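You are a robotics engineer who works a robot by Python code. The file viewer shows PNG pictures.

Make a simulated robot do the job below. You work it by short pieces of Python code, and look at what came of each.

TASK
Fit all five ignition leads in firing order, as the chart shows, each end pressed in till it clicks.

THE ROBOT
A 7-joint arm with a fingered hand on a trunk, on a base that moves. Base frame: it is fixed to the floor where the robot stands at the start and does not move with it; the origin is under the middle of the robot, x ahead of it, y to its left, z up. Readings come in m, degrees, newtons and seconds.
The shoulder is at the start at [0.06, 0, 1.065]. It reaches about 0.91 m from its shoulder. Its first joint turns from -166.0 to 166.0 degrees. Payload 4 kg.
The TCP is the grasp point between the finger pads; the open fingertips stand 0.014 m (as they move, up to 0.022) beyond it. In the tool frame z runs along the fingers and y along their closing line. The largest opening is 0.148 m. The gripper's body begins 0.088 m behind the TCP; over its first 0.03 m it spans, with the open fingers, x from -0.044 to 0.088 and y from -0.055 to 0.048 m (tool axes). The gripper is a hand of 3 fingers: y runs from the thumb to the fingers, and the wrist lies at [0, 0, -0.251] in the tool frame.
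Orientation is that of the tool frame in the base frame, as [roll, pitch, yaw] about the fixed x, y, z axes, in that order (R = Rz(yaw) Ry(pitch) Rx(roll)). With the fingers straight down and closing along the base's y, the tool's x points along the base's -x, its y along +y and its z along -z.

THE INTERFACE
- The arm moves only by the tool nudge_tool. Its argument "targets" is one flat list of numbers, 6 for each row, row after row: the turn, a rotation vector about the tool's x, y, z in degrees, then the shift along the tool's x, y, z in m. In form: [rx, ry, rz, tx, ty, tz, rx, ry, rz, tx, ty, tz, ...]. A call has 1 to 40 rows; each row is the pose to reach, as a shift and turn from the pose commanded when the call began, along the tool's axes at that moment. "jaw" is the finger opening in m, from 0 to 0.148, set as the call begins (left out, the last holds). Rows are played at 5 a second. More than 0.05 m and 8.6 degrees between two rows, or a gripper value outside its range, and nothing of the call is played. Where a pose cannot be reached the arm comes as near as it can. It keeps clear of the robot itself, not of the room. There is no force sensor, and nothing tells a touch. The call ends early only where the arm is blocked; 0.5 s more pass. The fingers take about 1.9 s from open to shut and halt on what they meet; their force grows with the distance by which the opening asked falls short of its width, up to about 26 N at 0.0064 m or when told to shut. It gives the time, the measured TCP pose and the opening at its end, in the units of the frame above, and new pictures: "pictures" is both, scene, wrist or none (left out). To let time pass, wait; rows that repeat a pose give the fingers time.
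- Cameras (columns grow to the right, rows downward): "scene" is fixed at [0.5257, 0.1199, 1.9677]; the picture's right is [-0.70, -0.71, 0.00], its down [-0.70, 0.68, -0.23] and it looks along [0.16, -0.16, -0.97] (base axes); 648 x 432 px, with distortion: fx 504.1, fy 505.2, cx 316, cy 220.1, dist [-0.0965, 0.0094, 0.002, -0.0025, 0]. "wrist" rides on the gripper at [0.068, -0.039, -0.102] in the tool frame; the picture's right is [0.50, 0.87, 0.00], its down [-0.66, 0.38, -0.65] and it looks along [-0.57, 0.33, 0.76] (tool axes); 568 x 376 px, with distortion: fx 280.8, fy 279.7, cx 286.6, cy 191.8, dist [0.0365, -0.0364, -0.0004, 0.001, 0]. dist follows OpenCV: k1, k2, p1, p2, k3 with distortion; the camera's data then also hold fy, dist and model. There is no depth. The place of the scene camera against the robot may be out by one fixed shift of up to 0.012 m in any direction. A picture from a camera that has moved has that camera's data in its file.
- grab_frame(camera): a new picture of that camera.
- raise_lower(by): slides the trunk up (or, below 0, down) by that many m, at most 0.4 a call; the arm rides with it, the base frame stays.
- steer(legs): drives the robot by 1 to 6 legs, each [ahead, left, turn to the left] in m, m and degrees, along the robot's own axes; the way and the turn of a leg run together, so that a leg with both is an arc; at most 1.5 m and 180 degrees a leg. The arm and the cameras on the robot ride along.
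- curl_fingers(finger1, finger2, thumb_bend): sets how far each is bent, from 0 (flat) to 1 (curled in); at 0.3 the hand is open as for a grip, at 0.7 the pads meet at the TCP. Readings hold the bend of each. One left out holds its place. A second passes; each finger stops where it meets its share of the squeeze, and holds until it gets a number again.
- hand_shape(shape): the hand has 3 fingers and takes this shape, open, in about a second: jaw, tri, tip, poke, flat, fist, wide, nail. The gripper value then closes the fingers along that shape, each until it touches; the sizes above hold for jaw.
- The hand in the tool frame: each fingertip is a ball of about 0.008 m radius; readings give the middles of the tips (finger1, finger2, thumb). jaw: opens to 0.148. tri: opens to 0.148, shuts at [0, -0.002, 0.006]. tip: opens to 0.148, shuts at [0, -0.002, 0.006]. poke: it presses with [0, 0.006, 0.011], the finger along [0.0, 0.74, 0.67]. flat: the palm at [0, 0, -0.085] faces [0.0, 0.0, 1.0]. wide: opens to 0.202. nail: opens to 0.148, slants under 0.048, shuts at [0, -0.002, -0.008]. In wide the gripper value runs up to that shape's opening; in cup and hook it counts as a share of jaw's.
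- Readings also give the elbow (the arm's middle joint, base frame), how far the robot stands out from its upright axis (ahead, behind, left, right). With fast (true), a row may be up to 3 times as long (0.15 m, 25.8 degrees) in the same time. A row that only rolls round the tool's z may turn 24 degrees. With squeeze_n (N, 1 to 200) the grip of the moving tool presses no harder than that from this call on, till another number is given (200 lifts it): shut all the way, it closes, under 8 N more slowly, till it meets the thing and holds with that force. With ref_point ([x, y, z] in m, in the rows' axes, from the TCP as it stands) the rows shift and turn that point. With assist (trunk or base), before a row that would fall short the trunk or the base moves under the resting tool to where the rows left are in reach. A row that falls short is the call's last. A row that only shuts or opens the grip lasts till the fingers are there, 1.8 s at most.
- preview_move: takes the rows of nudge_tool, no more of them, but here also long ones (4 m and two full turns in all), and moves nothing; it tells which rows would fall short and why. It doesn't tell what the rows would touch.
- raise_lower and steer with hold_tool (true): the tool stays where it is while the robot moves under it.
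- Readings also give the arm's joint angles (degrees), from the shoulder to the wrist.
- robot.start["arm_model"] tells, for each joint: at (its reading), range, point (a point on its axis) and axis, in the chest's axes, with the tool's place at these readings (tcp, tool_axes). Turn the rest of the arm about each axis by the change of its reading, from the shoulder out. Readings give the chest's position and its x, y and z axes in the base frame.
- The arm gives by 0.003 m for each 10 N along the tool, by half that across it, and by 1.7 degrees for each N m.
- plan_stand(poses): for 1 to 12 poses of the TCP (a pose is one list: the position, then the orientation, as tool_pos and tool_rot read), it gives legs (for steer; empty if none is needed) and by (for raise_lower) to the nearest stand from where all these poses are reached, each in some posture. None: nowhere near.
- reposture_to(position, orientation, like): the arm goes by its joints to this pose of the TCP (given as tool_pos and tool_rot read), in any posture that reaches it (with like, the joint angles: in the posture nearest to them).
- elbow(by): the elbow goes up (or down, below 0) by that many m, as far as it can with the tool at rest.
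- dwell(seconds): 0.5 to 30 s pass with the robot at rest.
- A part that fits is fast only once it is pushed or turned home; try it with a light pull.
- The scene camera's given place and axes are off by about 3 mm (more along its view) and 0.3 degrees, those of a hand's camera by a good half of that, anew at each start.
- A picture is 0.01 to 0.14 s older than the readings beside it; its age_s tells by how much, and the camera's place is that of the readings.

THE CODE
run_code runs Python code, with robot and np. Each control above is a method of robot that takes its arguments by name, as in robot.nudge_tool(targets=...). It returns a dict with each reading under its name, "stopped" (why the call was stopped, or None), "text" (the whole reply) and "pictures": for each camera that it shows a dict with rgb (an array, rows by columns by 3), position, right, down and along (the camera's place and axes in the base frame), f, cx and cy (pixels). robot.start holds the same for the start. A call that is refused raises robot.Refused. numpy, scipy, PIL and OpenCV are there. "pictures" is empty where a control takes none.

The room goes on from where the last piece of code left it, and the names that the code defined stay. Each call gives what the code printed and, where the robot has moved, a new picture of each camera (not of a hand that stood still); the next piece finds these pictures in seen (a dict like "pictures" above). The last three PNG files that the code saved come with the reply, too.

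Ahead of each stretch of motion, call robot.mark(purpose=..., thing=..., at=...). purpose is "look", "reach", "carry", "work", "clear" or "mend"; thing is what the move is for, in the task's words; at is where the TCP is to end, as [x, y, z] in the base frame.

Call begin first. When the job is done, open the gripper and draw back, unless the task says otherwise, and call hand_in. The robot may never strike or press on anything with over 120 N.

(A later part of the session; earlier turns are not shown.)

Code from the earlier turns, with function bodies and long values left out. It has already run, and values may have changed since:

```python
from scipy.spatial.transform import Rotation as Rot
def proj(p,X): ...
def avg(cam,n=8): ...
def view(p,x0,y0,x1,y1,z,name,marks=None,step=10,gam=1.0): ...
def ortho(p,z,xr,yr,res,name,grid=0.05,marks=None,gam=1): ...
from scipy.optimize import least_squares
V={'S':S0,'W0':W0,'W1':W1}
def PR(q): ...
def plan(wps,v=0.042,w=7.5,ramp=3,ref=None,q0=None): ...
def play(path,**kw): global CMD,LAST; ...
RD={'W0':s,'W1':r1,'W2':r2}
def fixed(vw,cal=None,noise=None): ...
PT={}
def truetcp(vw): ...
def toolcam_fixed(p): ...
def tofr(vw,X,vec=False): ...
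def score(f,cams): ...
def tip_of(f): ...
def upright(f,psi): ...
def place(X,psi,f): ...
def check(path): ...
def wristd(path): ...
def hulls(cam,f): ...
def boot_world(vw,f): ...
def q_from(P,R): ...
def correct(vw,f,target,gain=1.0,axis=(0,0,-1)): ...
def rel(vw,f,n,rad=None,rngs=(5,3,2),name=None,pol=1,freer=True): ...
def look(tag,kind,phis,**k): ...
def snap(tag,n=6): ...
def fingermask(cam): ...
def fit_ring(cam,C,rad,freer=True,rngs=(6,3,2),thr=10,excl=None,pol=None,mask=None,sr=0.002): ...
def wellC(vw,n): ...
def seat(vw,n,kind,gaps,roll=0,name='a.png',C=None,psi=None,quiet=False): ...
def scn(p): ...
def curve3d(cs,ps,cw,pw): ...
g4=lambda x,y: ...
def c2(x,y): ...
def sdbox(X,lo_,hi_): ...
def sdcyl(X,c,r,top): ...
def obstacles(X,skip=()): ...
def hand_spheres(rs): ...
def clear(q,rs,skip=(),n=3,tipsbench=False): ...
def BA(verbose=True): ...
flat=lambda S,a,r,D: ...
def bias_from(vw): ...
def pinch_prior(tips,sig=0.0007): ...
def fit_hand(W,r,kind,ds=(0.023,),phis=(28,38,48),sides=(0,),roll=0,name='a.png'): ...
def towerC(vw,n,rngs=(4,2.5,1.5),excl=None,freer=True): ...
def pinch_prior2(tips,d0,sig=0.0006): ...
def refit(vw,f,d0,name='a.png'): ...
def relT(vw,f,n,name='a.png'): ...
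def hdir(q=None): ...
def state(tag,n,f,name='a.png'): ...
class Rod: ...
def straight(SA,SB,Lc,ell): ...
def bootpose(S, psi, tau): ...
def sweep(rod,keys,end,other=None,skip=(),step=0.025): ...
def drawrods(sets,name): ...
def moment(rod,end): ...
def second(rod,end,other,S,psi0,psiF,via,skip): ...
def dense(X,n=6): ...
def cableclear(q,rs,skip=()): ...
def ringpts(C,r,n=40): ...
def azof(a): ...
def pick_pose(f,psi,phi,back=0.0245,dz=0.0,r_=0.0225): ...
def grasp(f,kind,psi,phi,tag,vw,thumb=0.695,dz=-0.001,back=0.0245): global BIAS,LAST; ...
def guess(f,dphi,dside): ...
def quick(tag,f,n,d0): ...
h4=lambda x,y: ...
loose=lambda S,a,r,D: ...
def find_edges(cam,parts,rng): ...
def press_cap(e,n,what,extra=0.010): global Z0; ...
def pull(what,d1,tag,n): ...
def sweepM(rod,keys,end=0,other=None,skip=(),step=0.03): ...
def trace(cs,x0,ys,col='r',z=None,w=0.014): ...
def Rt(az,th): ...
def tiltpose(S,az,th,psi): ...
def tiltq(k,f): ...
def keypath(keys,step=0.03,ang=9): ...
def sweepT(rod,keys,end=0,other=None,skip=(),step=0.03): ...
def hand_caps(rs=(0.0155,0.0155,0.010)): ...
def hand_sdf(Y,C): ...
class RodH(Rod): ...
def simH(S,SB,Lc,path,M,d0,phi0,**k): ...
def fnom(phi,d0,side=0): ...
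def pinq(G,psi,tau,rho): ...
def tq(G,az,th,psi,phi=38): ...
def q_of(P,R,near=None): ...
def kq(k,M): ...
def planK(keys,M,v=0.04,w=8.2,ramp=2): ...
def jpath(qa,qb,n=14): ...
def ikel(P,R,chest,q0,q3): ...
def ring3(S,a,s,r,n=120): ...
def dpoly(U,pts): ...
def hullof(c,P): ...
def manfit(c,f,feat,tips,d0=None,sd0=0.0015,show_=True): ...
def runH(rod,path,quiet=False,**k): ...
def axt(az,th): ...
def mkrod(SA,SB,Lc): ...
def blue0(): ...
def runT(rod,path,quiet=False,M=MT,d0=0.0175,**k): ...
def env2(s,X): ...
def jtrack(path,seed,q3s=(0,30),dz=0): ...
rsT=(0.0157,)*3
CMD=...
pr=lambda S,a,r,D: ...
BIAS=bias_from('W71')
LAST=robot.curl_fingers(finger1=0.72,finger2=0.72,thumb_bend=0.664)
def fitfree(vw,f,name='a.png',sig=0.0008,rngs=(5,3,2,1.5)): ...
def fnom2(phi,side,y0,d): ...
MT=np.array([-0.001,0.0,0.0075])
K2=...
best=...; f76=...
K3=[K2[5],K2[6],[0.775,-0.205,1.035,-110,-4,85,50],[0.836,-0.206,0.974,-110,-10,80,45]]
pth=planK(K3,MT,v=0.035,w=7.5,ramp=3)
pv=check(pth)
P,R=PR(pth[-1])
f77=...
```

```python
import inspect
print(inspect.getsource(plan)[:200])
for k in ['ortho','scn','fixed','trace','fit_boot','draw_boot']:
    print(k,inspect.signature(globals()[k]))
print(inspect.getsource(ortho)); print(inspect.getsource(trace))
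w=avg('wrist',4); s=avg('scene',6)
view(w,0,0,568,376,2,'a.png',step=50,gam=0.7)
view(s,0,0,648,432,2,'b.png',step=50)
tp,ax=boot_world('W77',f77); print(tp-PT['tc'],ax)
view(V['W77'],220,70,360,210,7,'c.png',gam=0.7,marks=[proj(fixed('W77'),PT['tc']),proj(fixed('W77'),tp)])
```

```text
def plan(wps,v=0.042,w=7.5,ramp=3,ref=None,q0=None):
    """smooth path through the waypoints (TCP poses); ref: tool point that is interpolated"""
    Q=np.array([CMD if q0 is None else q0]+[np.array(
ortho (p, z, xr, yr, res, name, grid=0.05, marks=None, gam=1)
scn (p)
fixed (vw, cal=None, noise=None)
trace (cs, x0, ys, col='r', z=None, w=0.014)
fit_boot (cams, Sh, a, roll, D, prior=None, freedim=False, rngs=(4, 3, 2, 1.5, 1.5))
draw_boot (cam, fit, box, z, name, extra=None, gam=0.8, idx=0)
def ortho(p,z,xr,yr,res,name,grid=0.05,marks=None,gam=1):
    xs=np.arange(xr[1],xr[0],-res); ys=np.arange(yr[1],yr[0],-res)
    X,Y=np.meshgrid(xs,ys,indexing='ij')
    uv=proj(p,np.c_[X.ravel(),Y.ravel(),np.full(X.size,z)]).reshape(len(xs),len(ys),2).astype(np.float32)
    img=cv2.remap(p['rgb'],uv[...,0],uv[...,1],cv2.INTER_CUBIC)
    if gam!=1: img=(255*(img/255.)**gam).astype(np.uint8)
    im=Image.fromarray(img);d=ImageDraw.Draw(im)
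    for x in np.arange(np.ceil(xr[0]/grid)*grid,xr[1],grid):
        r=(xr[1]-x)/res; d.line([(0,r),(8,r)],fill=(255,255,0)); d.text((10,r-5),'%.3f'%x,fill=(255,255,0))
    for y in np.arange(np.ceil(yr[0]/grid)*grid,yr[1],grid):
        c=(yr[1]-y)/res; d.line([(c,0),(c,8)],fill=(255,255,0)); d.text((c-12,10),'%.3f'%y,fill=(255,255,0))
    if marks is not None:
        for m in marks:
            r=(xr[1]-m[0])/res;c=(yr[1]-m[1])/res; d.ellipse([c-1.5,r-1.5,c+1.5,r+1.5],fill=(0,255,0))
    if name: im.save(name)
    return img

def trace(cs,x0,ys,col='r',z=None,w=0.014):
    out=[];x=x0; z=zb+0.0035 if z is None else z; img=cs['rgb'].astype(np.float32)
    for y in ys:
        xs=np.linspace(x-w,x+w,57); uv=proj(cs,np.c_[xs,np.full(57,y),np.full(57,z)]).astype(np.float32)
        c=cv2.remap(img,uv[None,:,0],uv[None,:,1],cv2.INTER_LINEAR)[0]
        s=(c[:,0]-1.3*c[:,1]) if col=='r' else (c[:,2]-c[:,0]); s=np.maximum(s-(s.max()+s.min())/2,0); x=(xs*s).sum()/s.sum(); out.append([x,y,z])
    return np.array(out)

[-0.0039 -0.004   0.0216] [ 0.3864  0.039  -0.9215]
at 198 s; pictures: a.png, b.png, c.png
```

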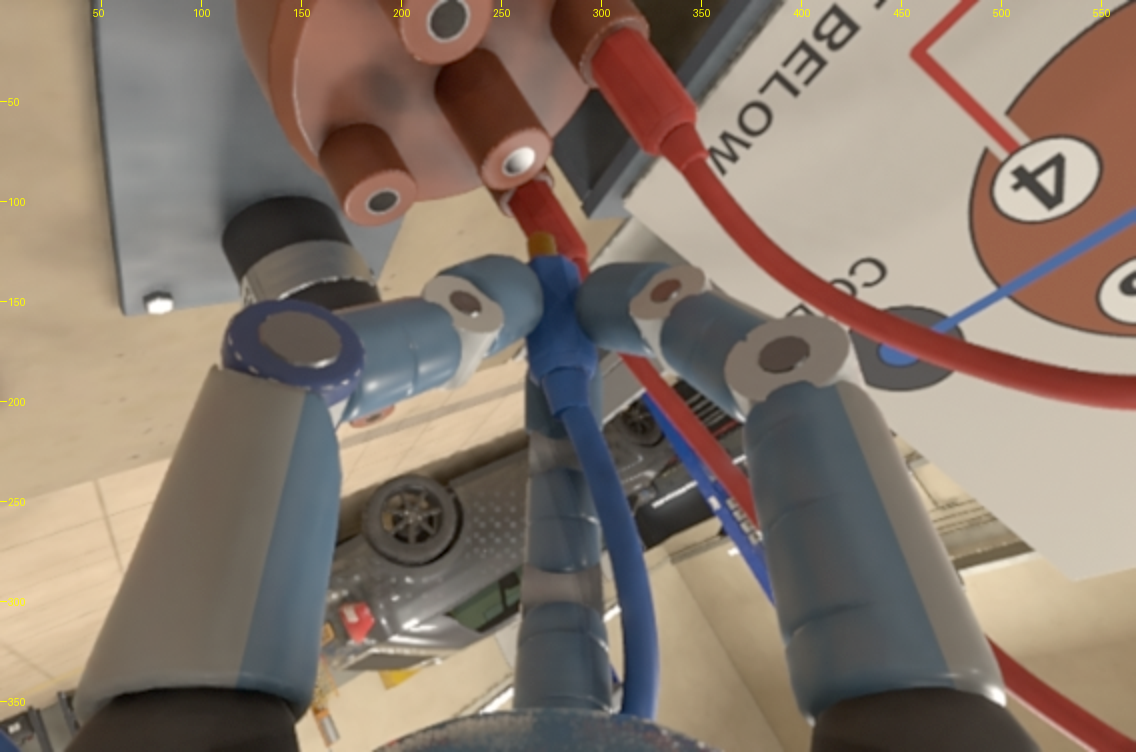

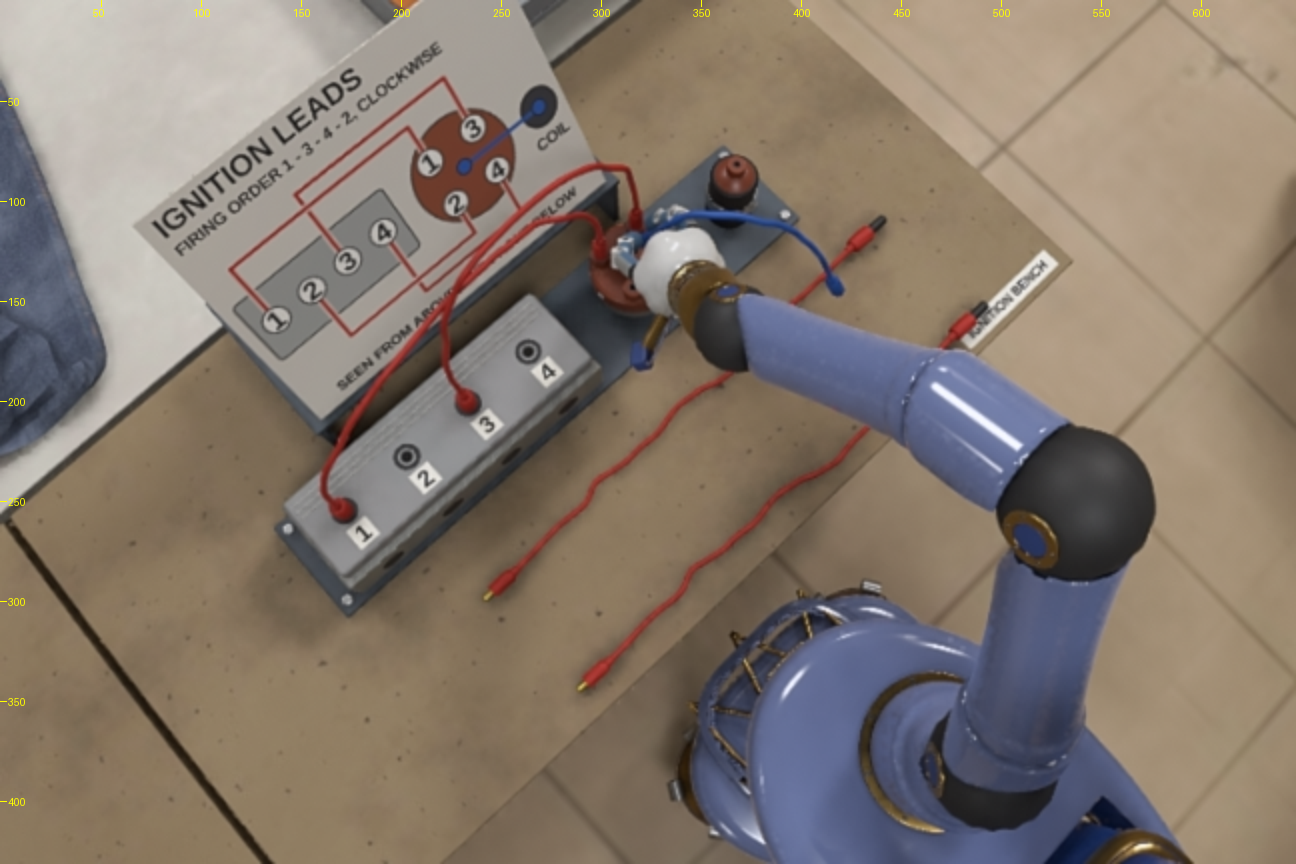

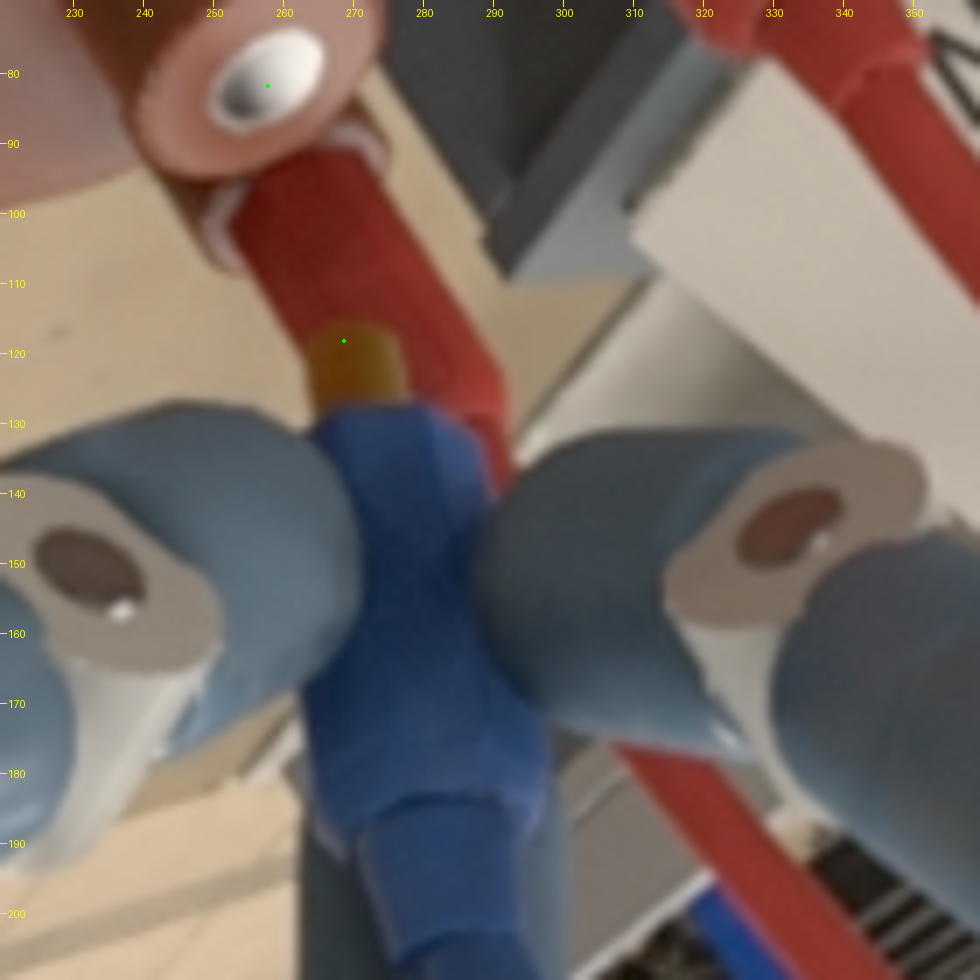

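```python
c=fixed('W77')
C1,r1,Y1=fit_ring(c,PT['tc'],0.0107,rngs=(4,2.5,1.5),thr=8,sr=0.0005); C2,r2,Y2=fit_ring(c,PT['tc'],0.0039,rngs=(3,2,1.5),thr=8,sr=0.0005)
print((C1-PT['tc'])*1000,r1,len(Y1),(C2-PT['tc'])*1000,r2,len(Y2))
q=correct('W77',f77,PT['tc']+[0,0,0.0045],axis=axt(0,12.5))
print(q, clear(q,rsT,skip=('tc',)), cableclear(q,rsT))
path=plan([q],v=0.006,w=3,ref=tip_of(f77)); check(path)
robot.mark(purpose='carry',thing='coil lead, cap end',at=list(q[:3]))
play(path)
snap('W78',6); f78=fitfree('W78',f77,name='a.png')
tp,ax=boot_world('W78',f78); print('tip-map',(tp-PT['tc'])*1000,ax)
c=fixed('W78'); u=proj(c,PT['tc']).astype(int)
view(V['W78'],u[0]-50,u[1]-45,u[0]+70,u[1]+75,8,'b.png',gam=0.7,marks=[proj(c,PT['tc']),proj(c,tp)])
view(avg('scene',4),270,60,470,200,6,'c.png',step=20)
```

```text
[-1.1831  0.58    0.    ] 0.010333332517805405 90 [-0.0475  0.9451  0.    ] 0.004492229527446559 90
[  0.8415  -0.1978   0.9642  81.7001 -33.2681  13.6382] [(13.7, 'boot t1', 'f10'), (22.6, 'boot t3', 'f20'), (32.1, 't2', 'th0')] [(12.8, 'A', 'f10'), (19.5, 'C', 'f20')]
6 every row is in reach
t 199.0 stopped None pos [ 0.8413 -0.1982  0.9632] err mm [-0.2 -0.4 -1. ] rot err [ 0.13 -0.05  0.01] open 0.0081 bend [0.68, 0.64, 0.67] 
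 tips [[0.0085, 0.0062, 0.0067], [-0.0145, 0.0075, 0.0092], [-0.0002, -0.0149, 0.006]] 
 q [40.1, 34.7, 40.5, 100.2, 111.1, -33.3, -133.3] chest [0.1906, -0.05, 1.0641]
score 35 phi 19.7 side 13.4 roll 18 d0 21.0 offset -7.0 contacts behind shoulder [19.2 22.7 15. ] radial [13.  13.8 14.3] S [ 0.0017 -0.0066  0.0248] sd [0.43 0.2  0.92 0.31 0.27]
tip-map [ 1.1016 -0.1207  3.1003] [ 0.2278 -0.0282 -0.9733]
at 199 s; pictures: scene, wrist, a.png, b.png, c.png
```

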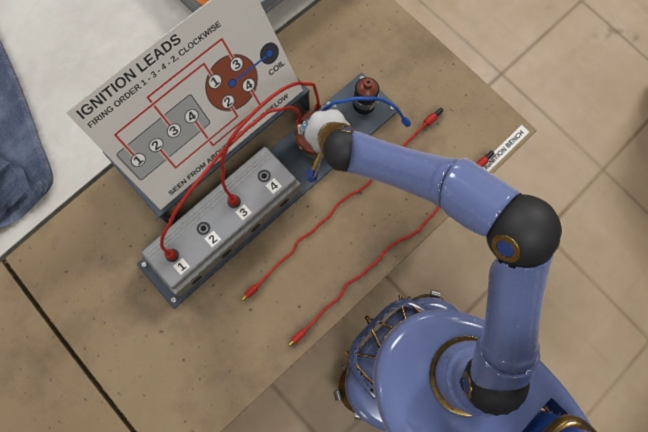

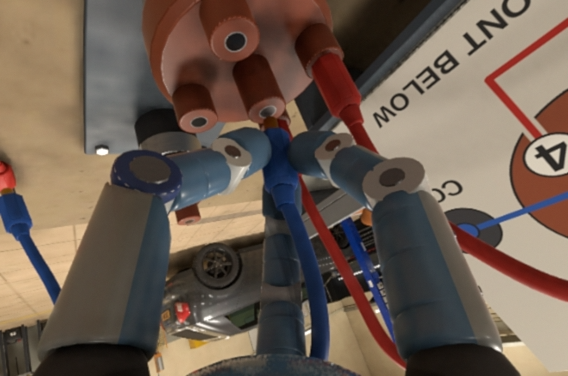

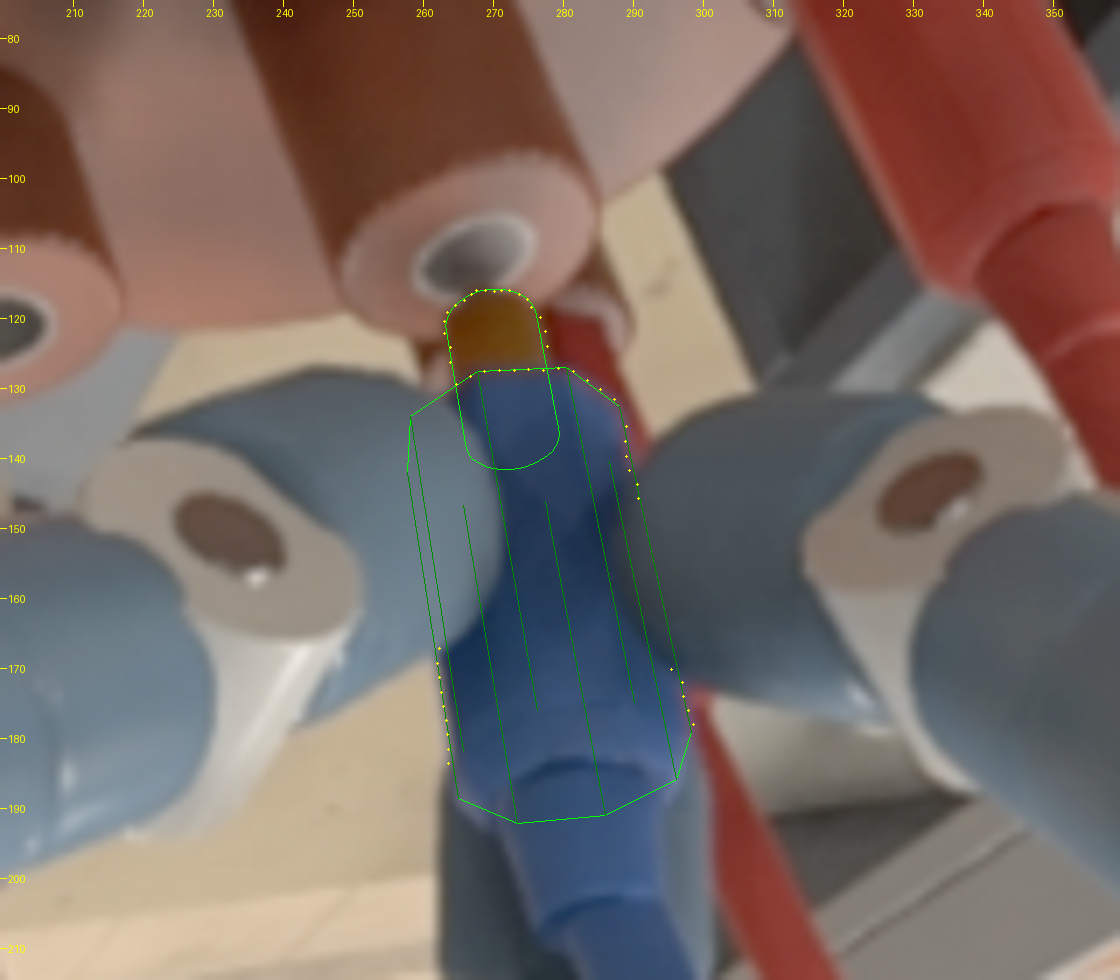

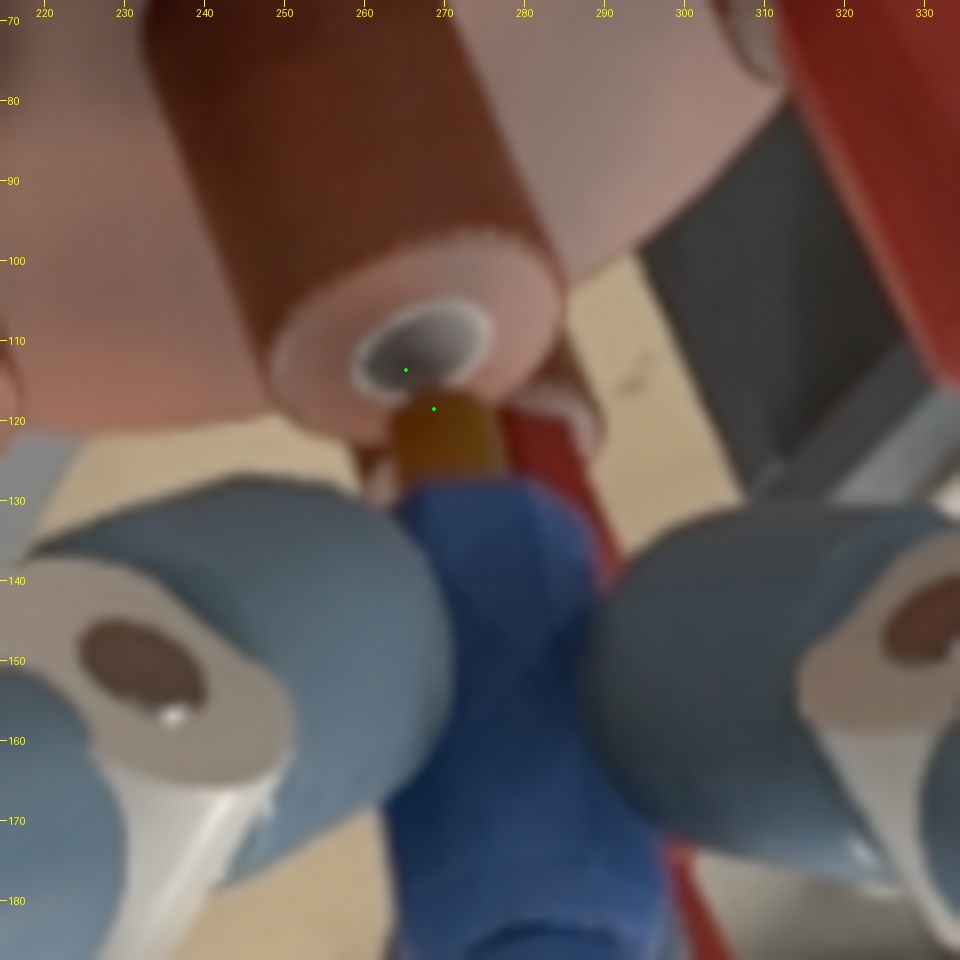

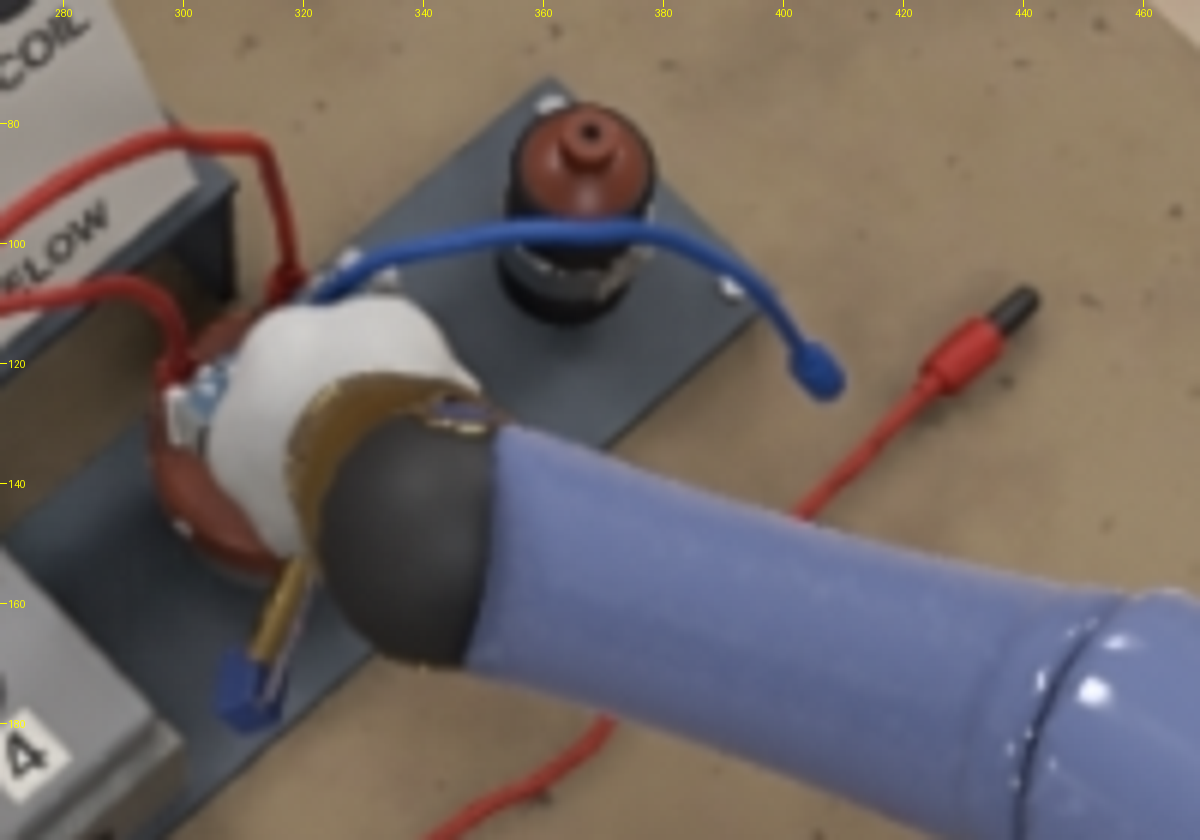

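```python
for n in ('t1','t2','t3','t4','tc','co'): print(n,PT[n])
def rings(vw,f,ns,thr=8):
    c=fixed(vw); ex=hulls(toolcam_fixed(V[vw]),f); out={}
    for n in ns:
        Ch,rh,Yh=fit_ring(c,PT[n],0.0038,pol=1,rngs=(5,3,2,1.5),thr=thr,sr=0.0005,excl=ex)
        Cr,rr,Yr=fit_ring(c,Ch,0.0047,pol=-1,rngs=(2,1.5),thr=5,sr=0.0005,excl=ex)
        Co,ro,Yo=fit_ring(c,Ch,0.0105,rngs=(3,2,1.5),thr=thr,sr=0.001,excl=ex)
        print(vw,n,'hole',np.round((Ch-PT[n])*1000,2)[:2],round(rh*1000,2),len(Yh),'| rim',np.round((Cr-PT[n])*1000,2)[:2],round(rr*1000,2),len(Yr),'| outer',np.round((Co-PT[n])*1000,2)[:2],round(ro*1000,2),len(Yo))
        out[n]=(Ch,Cr,Co,Yh,Yr,Yo)
    return out
o77=rings('W77',f77,('tc','t4'))
o78=rings('W78',f78,('tc','t2','t4'))
c=fixed('W78'); print('cam',c['position'],c['position']-PT['tc'])
mk=[y for n in o78 for k in (3,4,5) for y in o78[n][k]]
view(V['W78'],170,15,310,145,8,'a.png',gam=0.7,marks=mk)
```

```text
t1 [ 0.8797 -0.1781  0.9115]
t2 [ 0.8259 -0.1766  0.9115]
t3 [ 0.8779 -0.2321  0.9115]
t4 [ 0.8243 -0.2308  0.9115]
tc [ 0.852  -0.2043  0.9234]
co [ 0.8469 -0.3639  0.9236]
W77 tc hole [-1.31 -0.51] 2.7 86 | rim [-0.39  0.32] 5.06 90 | outer [-1.23  0.51] 10.38 90
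W77 t4 hole [-0.17  1.05] 3.95 90 | rim [-0.15  1.04] 5.28 90 | outer [-0.5  1.5] 10.32 89
W78 tc hole [0.36 1.76] 3.87 73 | rim [0.29 1.85] 5.09 70 | outer [-0.31  2.18] 10.25 77
W78 t2 hole [0.84 1.37] 4.09 90 | rim [0.86 1.34] 5.03 90 | outer [0.61 1.94] 10.39 90
W78 t4 hole [0.71 2.63] 3.96 90 | rim [0.77 2.56] 5.29 87 | outer [0.52 3.04] 10.3 90
cam [ 0.7672 -0.1045  1.0105] [-0.0848  0.0998  0.0871]
at 199 s; pictures: a.png
```

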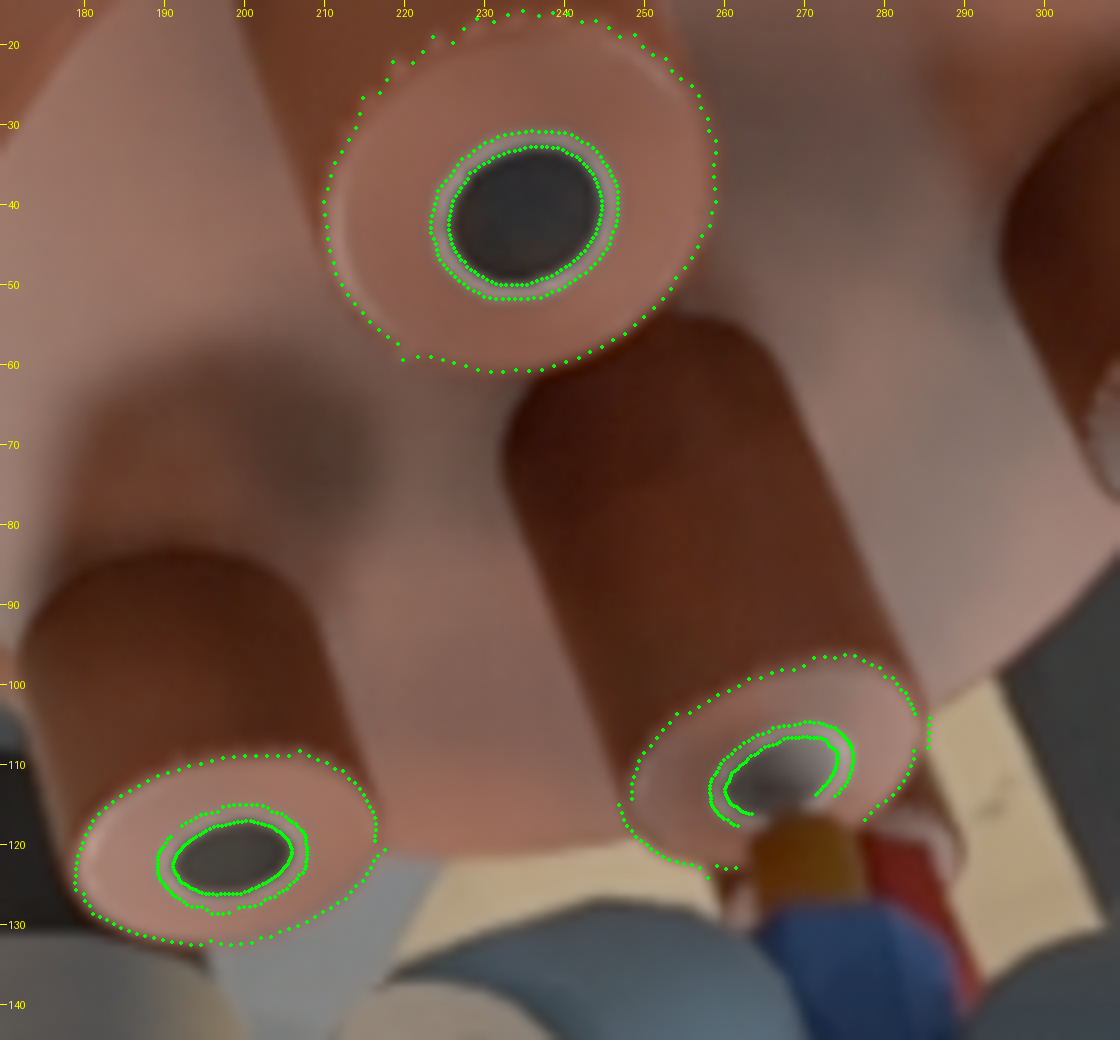

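```python
ctr=np.mean([PT[n] for n in('t1','t2','t3','t4')],0)
angs=[np.arctan2(*(PT[n]-ctr)[[1,0]])-np.radians(k) for n,k in(('t1',45),('t2',135),('t4',-135),('t3',-45))]; a0=np.mean(angs); print(ctr,np.degrees(angs),[np.linalg.norm(PT[n]-ctr) for n in('t1','t2','t3','t4')])
IDEAL={n:ctr+0.038*np.array([np.cos(a0+np.radians(k)),np.sin(a0+np.radians(k)),0]) for n,k in(('t1',45),('t2',135),('t4',-135),('t3',-45))}; IDEAL['tc']=ctr+[0,0,0.012]
def pnp(vw,o,use=None,sp=0.0015,sr=0.25):
    """shift d and turn w (about the camera) of the true cap against the ideal map, in this view's frame"""
    c=fixed(vw); ns=use or list(o); U={n:proj(c,(o[n][0]+o[n][1])/2 if len(o[n][4])>20 else o[n][0]) for n in ns}
    def X(x,n): return c['position']+Rot.from_rotvec(np.radians(x[3:])).apply(IDEAL[n]-c['position'])+x[:3]
    def res(x): return np.r_[np.concatenate([(proj(c,X(x,n))-U[n])/0.15 for n in ns]),x[:3]/sp,x[3:]/sr]
    s=least_squares(res,np.zeros(6),x_scale=[.001]*3+[.1]*3); print(vw,'shift',np.round(s.x[:3]*1000,2),'rot',np.round(s.x[3:],2),'res',np.round(s.fun[:2*len(ns)]*0.15,2))
    return {n:X(s.x,n) for n in IDEAL}
T78=pnp('W78',o78); tp,ax=boot_world('W78',f78); print('tip-socket',np.round((tp-T78['tc'])*1000,2),ax, np.round((T78['tc']-PT['tc'])*1000,2))
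print(LAST['tool_pos'],LAST['tool_rot'],truetcp('W78'))
```

```text
[ 0.8519 -0.2044  0.9115] [-1.5435 -1.8831 -1.3328 -1.8403] [np.float64(0.03818454745462082), np.float64(0.03812815069538106), np.float64(0.03798746970177271), np.float64(0.03821397421561528)]
W78 shift [ 1.72  0.62 -1.14] rot [ 0.09 -0.01 -0.11] res [ 0.08  0.03 -0.06  0.01 -0.   -0.03]
tip-socket [-0.41 -0.61  4.25] [ 0.2278 -0.0282 -0.9733] [ 1.51  0.49 -1.15]
[0.8413, -0.1982, 0.9632] [146.7, 13.5, 81.7] [ 0.8428 -0.1989  0.9627]
at 199 s; pictures: none, as the robot has not moved
```

```python
e=tp-T78['tc']; Q0=CMD.copy(); Q0[:3]-=e
rows=[Q0+np.r_[np.array(d)/1000,0,0,0] for d in ((-0.9,0.7,2.3),(-0.4,0.4,0.6),(0.2,-0.2,-1.0),(0.4,-0.2,-3.0))]
robot.mark(purpose='work',thing='coil lead, cap end',at=list(rows[-1][:3]))
play(rows)
snap('W79',6); f79=fitfree('W79',f78,name='a.png')
o79=rings('W79',f79,('t2','t4')); T79=pnp('W79',o79); tp,ax=boot_world('W79',f79); print('tip-socket',np.round((tp-T79['tc'])*1000,2),ax)
c=fixed('W79'); u=proj(c,PT['tc']).astype(int)
view(V['W79'],u[0]-50,u[1]-45,u[0]+70,u[1]+75,8,'b.png',gam=0.7,marks=list(proj(c,ringpts(T79['tc'],0.00395,24))))
```

```text
t 200.3 stopped None pos [ 0.8432 -0.1979  0.9569] err mm [ 0.9 -0.5 -0. ] rot err [ 0.03 -0.04  0.21] open 0.008 bend [0.68, 0.64, 0.67] 
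 tips [[0.0085, 0.0062, 0.0067], [-0.0141, 0.0088, 0.009], [-0.0002, -0.0149, 0.006]] 
 q [39.3, 35.4, 39.7, 100.3, 109.7, -32.8, -131.8] chest [0.1905, -0.05, 1.0641]
score 27 phi 17.5 side 9.5 roll 18 d0 21.8 offset -7.5 contacts behind shoulder [20.6 22.9 16.4] radial [13.1 14.1 14.6] S [ 0.0004 -0.0061  0.0261] sd [0.47 0.22 0.99 0.35 0.31]
W79 t2 hole [ 0.  -0.6] 4.15 90 | rim [ 0.02 -0.61] 5.09 90 | outer [-0.27  0.01] 10.52 86
W79 t4 hole [-0.07 -0.18] 4.02 90 | rim [ 0.05 -0.21] 5.38 90 | outer [-0.26  0.37] 10.38 90
W79 shift [-0.03 -0.22  0.18] rot [ 0.   -0.   -0.04] res [-0.01 -0.    0.01  0.  ]
tip-socket [ 2.25 -1.98 -2.88] [ 0.2576 -0.0994 -0.9611]
at 201 s; pictures: scene, wrist, a.png, b.png
```

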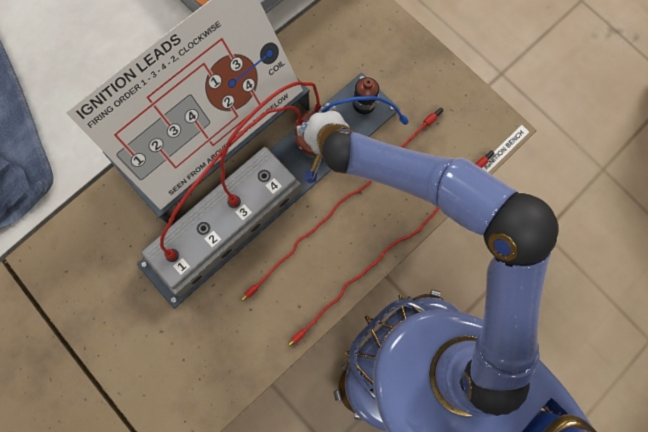

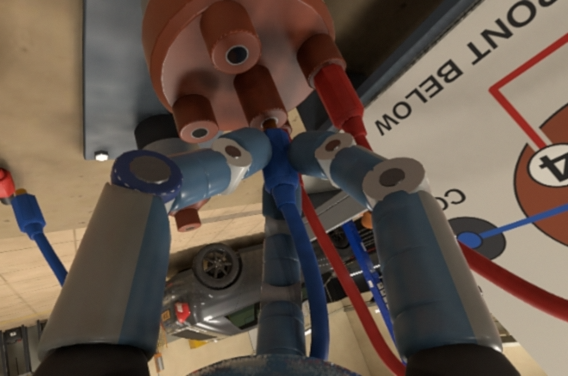

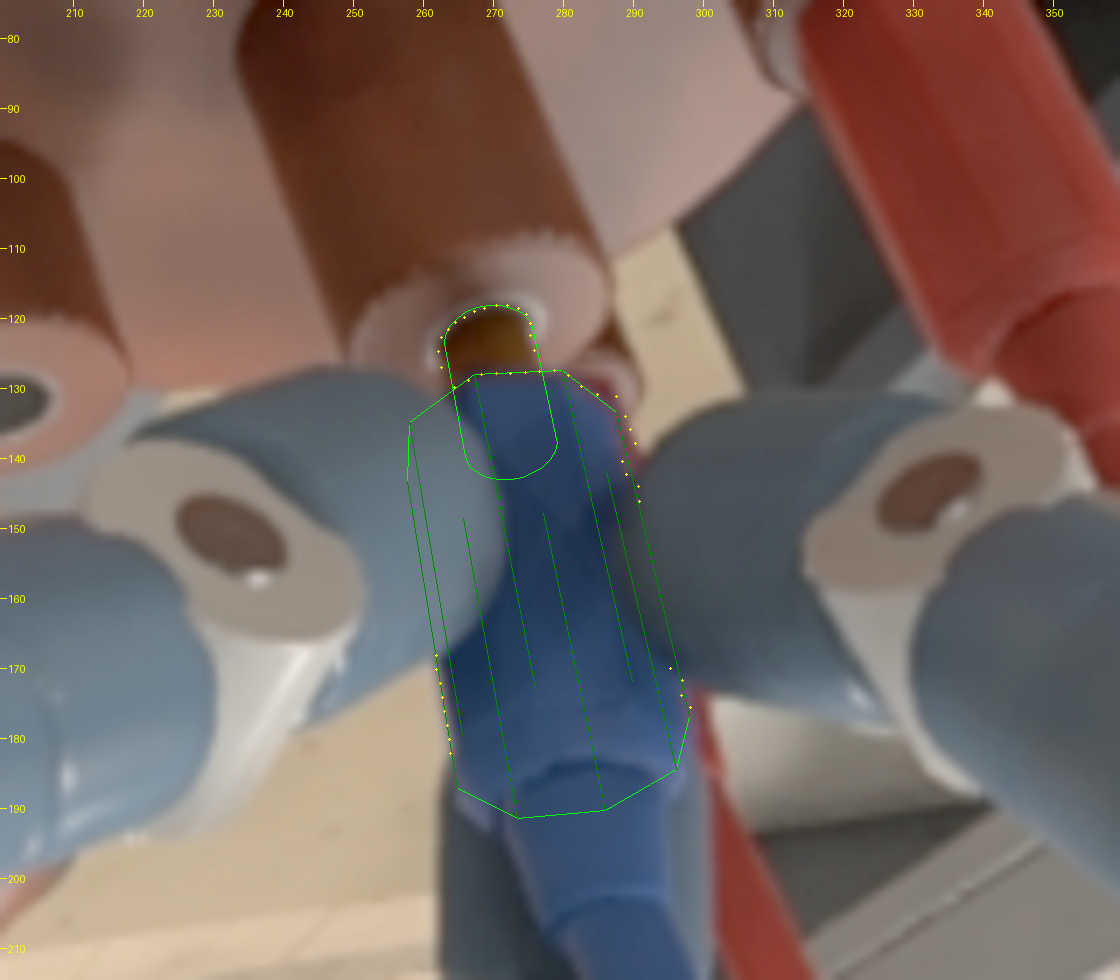

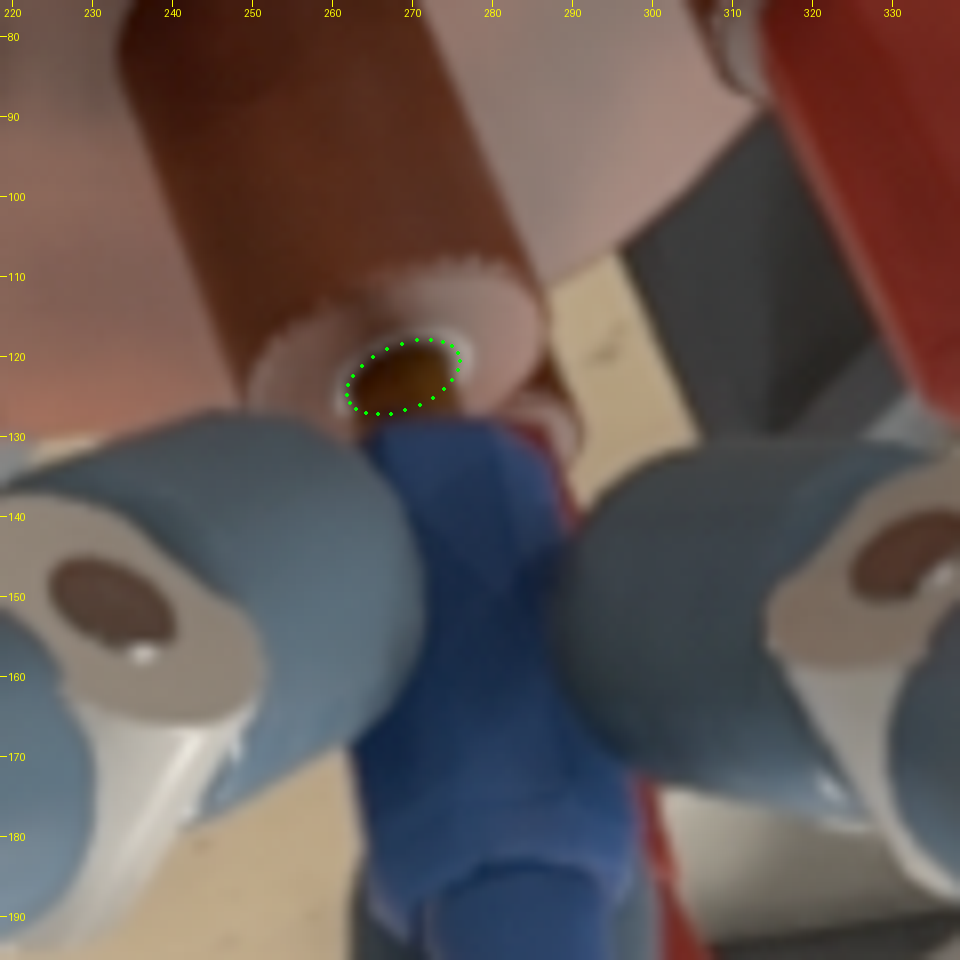

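```python
tp,ax=boot_world('W79',f78); print('tip-socket (old grip)',np.round((tp-T79['tc'])*1000,2),ax)
Pc,Rc_=PR(CMD); T=tip_of(f78); tipc=Pc+Rc_@T   # commanded tip
axc=Rc_@f78[1]; print(axc)
def straighten(g,depth,shift=1.0,e=(0,0,0)):
    rv=np.cross(axc,[0,0,-1.]); rv=rv/np.linalg.norm(rv)*np.arcsin(np.linalg.norm(rv))*g
    Rn=Rot.from_rotvec(rv).as_matrix()@Rc_; a=Rn@f78[1]
    P=tipc+[0,0,-depth]-Rn@T+np.r_[a[:2],0]*0.032*shift-np.array(e)
    return q_of(P,Rn,CMD[3])
for g in (0.4,0.6,0.8,1.0):
    for d in (0.003,0.010,0.016):
        q=straighten(g,d); print(g,d,np.round(q,3),clear(q,rsT,skip=('tc',)),cableclear(q,rsT))
```

```text
tip-socket (old grip) [ 0.96  0.52 -2.56] [ 0.2276 -0.0291 -0.9733]
[ 0.2269 -0.0305 -0.9734]
0.4 0.003 [  0.85   -0.198   0.955  82.985 -27.821  13.638] [(3.4, 'boot t1', 'f10'), (12.8, 'boot t3', 'f20'), (25.4, 't2', 'th0')] [(3.7, 'A', 'f10'), (9.6, 'C', 'f20')]
0.4 0.01 [  0.85   -0.198   0.948  82.985 -27.821  13.638] [(0.9, 'boot t1', 'f10'), (10.4, 'boot t3', 'f20'), (19.2, 't2', 'th0')] [(3.9, 'A', 'f10'), (9.8, 'C', 'f20')]
0.4 0.016 [  0.85   -0.198   0.942  82.985 -27.821  13.638] [(-0.2, 'boot t1', 'f10'), (9.2, 'boot t3', 'f20'), (14.1, 't2', 'th0')] [(4.7, 'A', 'f10'), (9.8, 'C', 'f20')]
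0.6 0.003 [  0.85   -0.198   0.955  83.627 -25.098  13.593] [(3.0, 'boot t1', 'f10'), (12.4, 'boot t3', 'f20'), (26.1, 't2', 'th0')] [(3.2, 'A', 'f10'), (8.0, 'C', 'f21')]
0.6 0.01 [  0.85   -0.198   0.948  83.627 -25.098  13.593] [(0.7, 'boot t1', 'f10'), (10.0, 'boot t3', 'f20'), (19.9, 't2', 'th0')] [(3.3, 'A', 'f10'), (8.3, 'C', 'f21')]
0.6 0.016 [  0.85   -0.198   0.942  83.627 -25.098  13.593] [(-0.6, 'boot t1', 'f10'), (8.6, 'boot t3', 'f20'), (15.0, 't2', 'th0')] [(4.1, 'A', 'f10'), (8.4, 'C', 'f21')]
0.8 0.003 [  0.851  -0.199   0.955  84.265 -22.376  13.519] [(2.6, 'boot t1', 'f10'), (11.8, 'boot t3', 'f20'), (26.8, 't2', 'th0')] [(2.6, 'A', 'f10'), (6.0, 'C', 'f21')]
0.8 0.01 [  0.851  -0.199   0.948  84.265 -22.376  13.519] [(0.4, 'boot t1', 'f10'), (9.7, 'boot t3', 'f20'), (20.6, 't2', 'th0')] [(2.8, 'A', 'f10'), (6.1, 'C', 'f21')]
0.8 0.016 [  0.851  -0.199   0.942  84.265 -22.376  13.519] [(-1.0, 'boot t1', 'f10'), (8.1, 'boot t3', 'f20'), (15.5, 't2', 'th0')] [(3.7, 'A', 'f10'), (6.3, 'C', 'f21')]
1.0 0.003 [  0.851  -0.199   0.955  84.898 -19.657  13.415] [(2.1, 'boot t1', 'f10'), (11.2, 'boot t3', 'f20'), (27.5, 't2', 'th0')] [(2.1, 'A', 'f10'), (3.5, 'C', 'f21')]
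1.0 0.01 [  0.851  -0.199   0.948  84.898 -19.657  13.415] [(0.2, 'boot t1', 'f10'), (9.2, 'boot t3', 'f20'), (21.2, 't2', 'th0')] [(2.2, 'A', 'f10'), (3.6, 'C', 'f21')]
1.0 0.016 [  0.851  -0.199   0.942  84.898 -19.657  13.415] [(-1.4, 'boot t1', 'f10'), (7.5, 'boot t3', 'f20'), (16.1, 't2', 'th0')] [(3.1, 'A', 'f10'), (3.8, 'C', 'f21')]
at 201 s; pictures: none, as the robot has not moved
```

```python
print(rsT)
t=np.array(LAST['fingertips'])
for g in (0.5,0.8):
    q=straighten(g,0.010); P,R=PR(q); W=P+BIAS+t@R.T
    print(g,np.round((W-PT['tc'])*1000,1),[round(np.linalg.norm((W[0]-PT['t1'])[:2])*1000-16.3,1),round(np.linalg.norm((W[1]-PT['t3'])[:2])*1000-16.3,1)])
```

```text
(0.0157, 0.0157, 0.0157)
0.5 [[  7.4  12.8  20.3]
 [  8.2  -9.6  24.8]
 [-12.9   4.6  13.8]] [np.float64(7.9), np.float64(9.2)]
0.8 [[  7.4  12.8  20.1]
 [  8.5  -9.6  24.3]
 [-13.3   4.7  15. ]] [np.float64(7.9), np.float64(8.9)]
at 201 s; pictures: none, as the robot has not moved
```

```python
E=(0.0006,0.0003,0)
q=straighten(0.65,0.003,e=E)
path=plan([q],v=0.004,w=2.5,ramp=1,ref=T); check(path)
robot.mark(purpose='work',thing='coil lead, cap end',at=list(q[:3]))
play(path)
snap('W80',6)
c=fixed('W80'); u=proj(c,PT['tc']).astype(int)
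tp,ax=boot_world('W80',f78); print((tp-PT['tc'])*1000,ax)
view(V['W80'],200,75,360,215,7,'b.png',gam=0.6)
view(avg('scene',4),270,40,470,180,6,'c.png',step=20)
```

```text
4 every row is in reach
t 202.7 stopped None pos [ 0.8499 -0.1997  0.9559] err mm [ 0.2 -0.9  0.7] rot err [ 0.07 -0.09  0.03] open 0.0091 bend [0.68, 0.65, 0.65] 
 tips [[0.0085, 0.0062, 0.0067], [-0.014, 0.0068, 0.0093], [0.0003, -0.0161, 0.0067]] 
 q [39.5, 41.6, 44.7, 89.1, 120.5, -46.1, -147.2] chest [0.1902, -0.0498, 1.0641]
[ 1.71    0.5249 -4.6037] [ 0.0816 -0.0095 -0.9966]
at 203 s; pictures: scene, wrist, b.png, c.png
```

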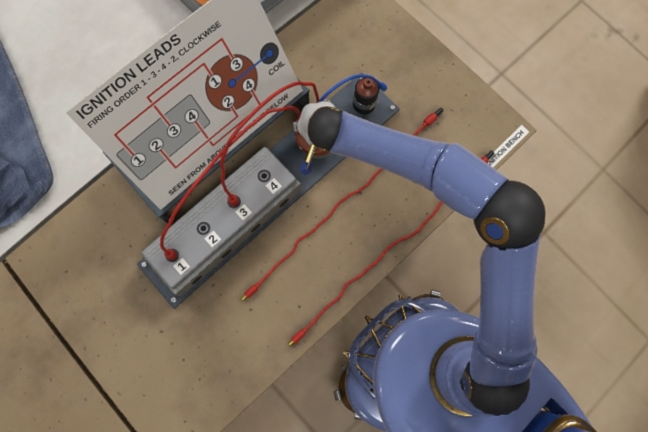

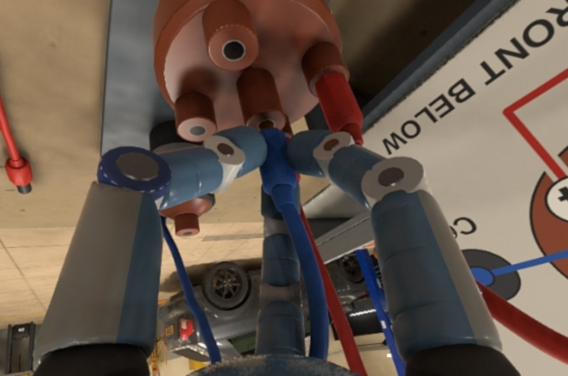

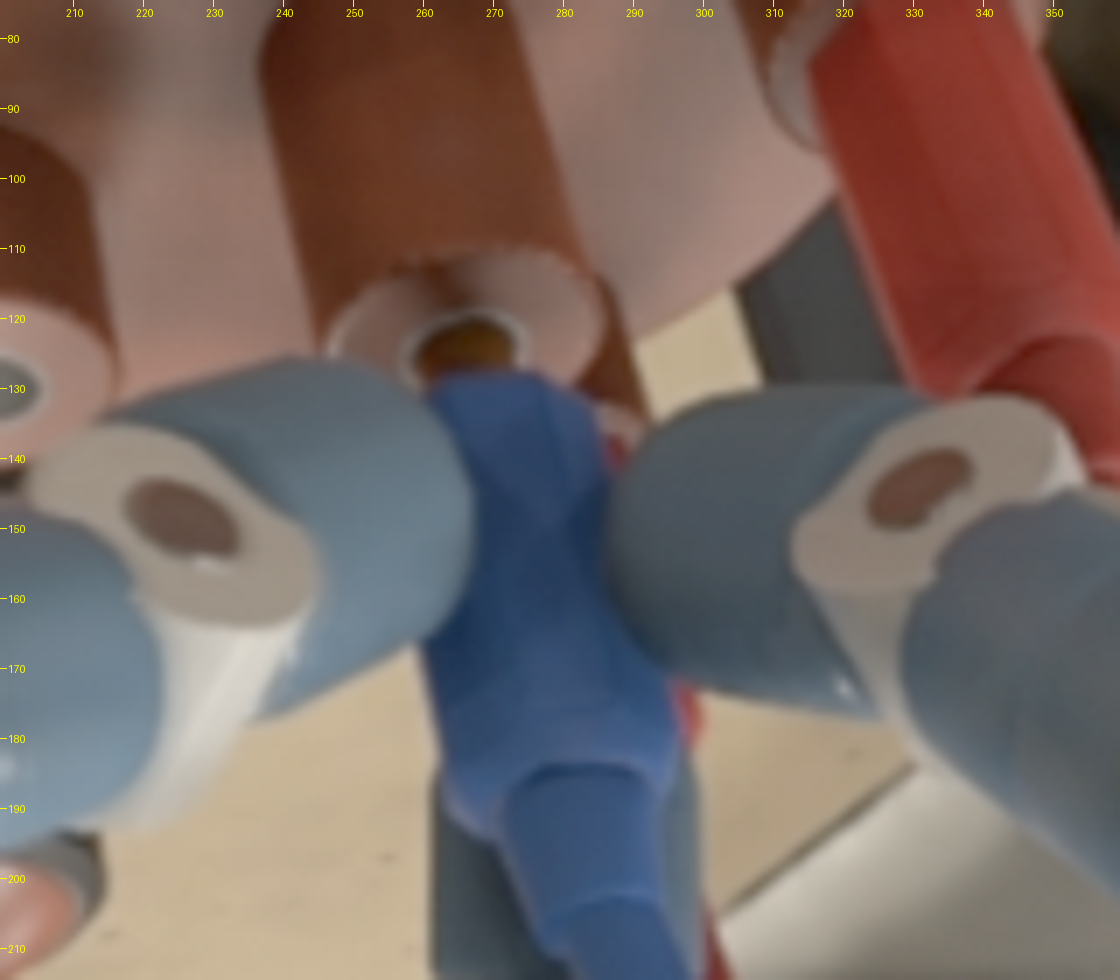

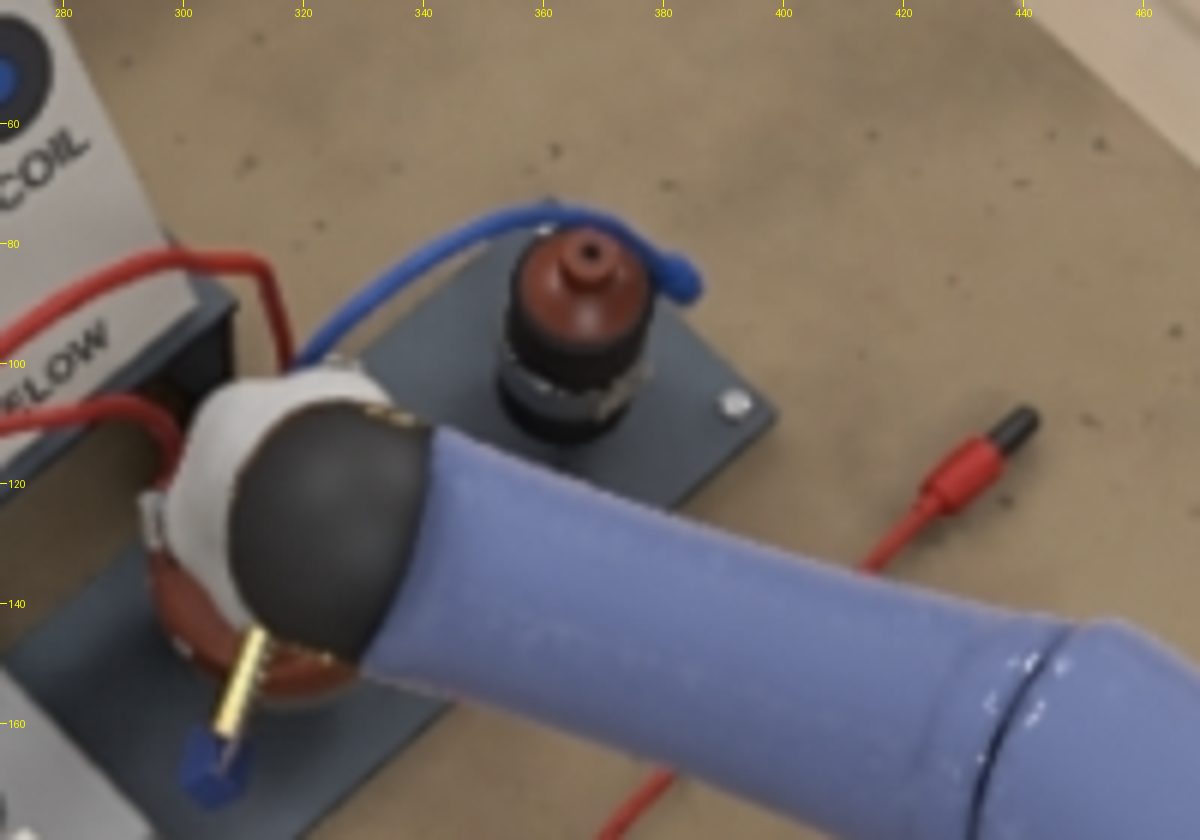

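```python
Z0=CMD.copy(); Z0[:3]+=[-0.0008,0,0.0054]
rows=[Z0+np.r_[-hdir()*l+[0,0,-d],0,0,0] for d,l in((0.008,0),(0.012,0.0003),(0.016,0.0007),(0.020,0.0011),(0.0224,0.0014))]
check(rows)
robot.mark(purpose='work',thing='coil lead, cap end',at=list(Z0[:3]+[0,0,-0.0124]))
play(rows); state('W81','tc',None)
view(V['W81'],200,75,360,215,7,'b.png',gam=0.6)
```

```text
5 every row is in reach
t 204.4 stopped None pos [ 0.8469 -0.1987  0.9441] err mm [-0.6 -0.1  5.9] rot err [-0.17 -0.45  0.03] open 0.0077 bend [0.68, 0.63, 0.67] 
 tips [[0.0073, 0.0074, 0.0072], [-0.0154, 0.0089, 0.0095], [0.0001, -0.0131, 0.0058]] 
 q [39.1, 42.0, 43.5, 90.7, 118.5, -44.1, -145.0] chest [0.1896, -0.0484, 1.0651]
lag [-0.4 -0.2  6.1] pinch-mouth [ 5.4 -0.6 17.9]
at 205 s; pictures: scene, wrist, a.png, b.png
```

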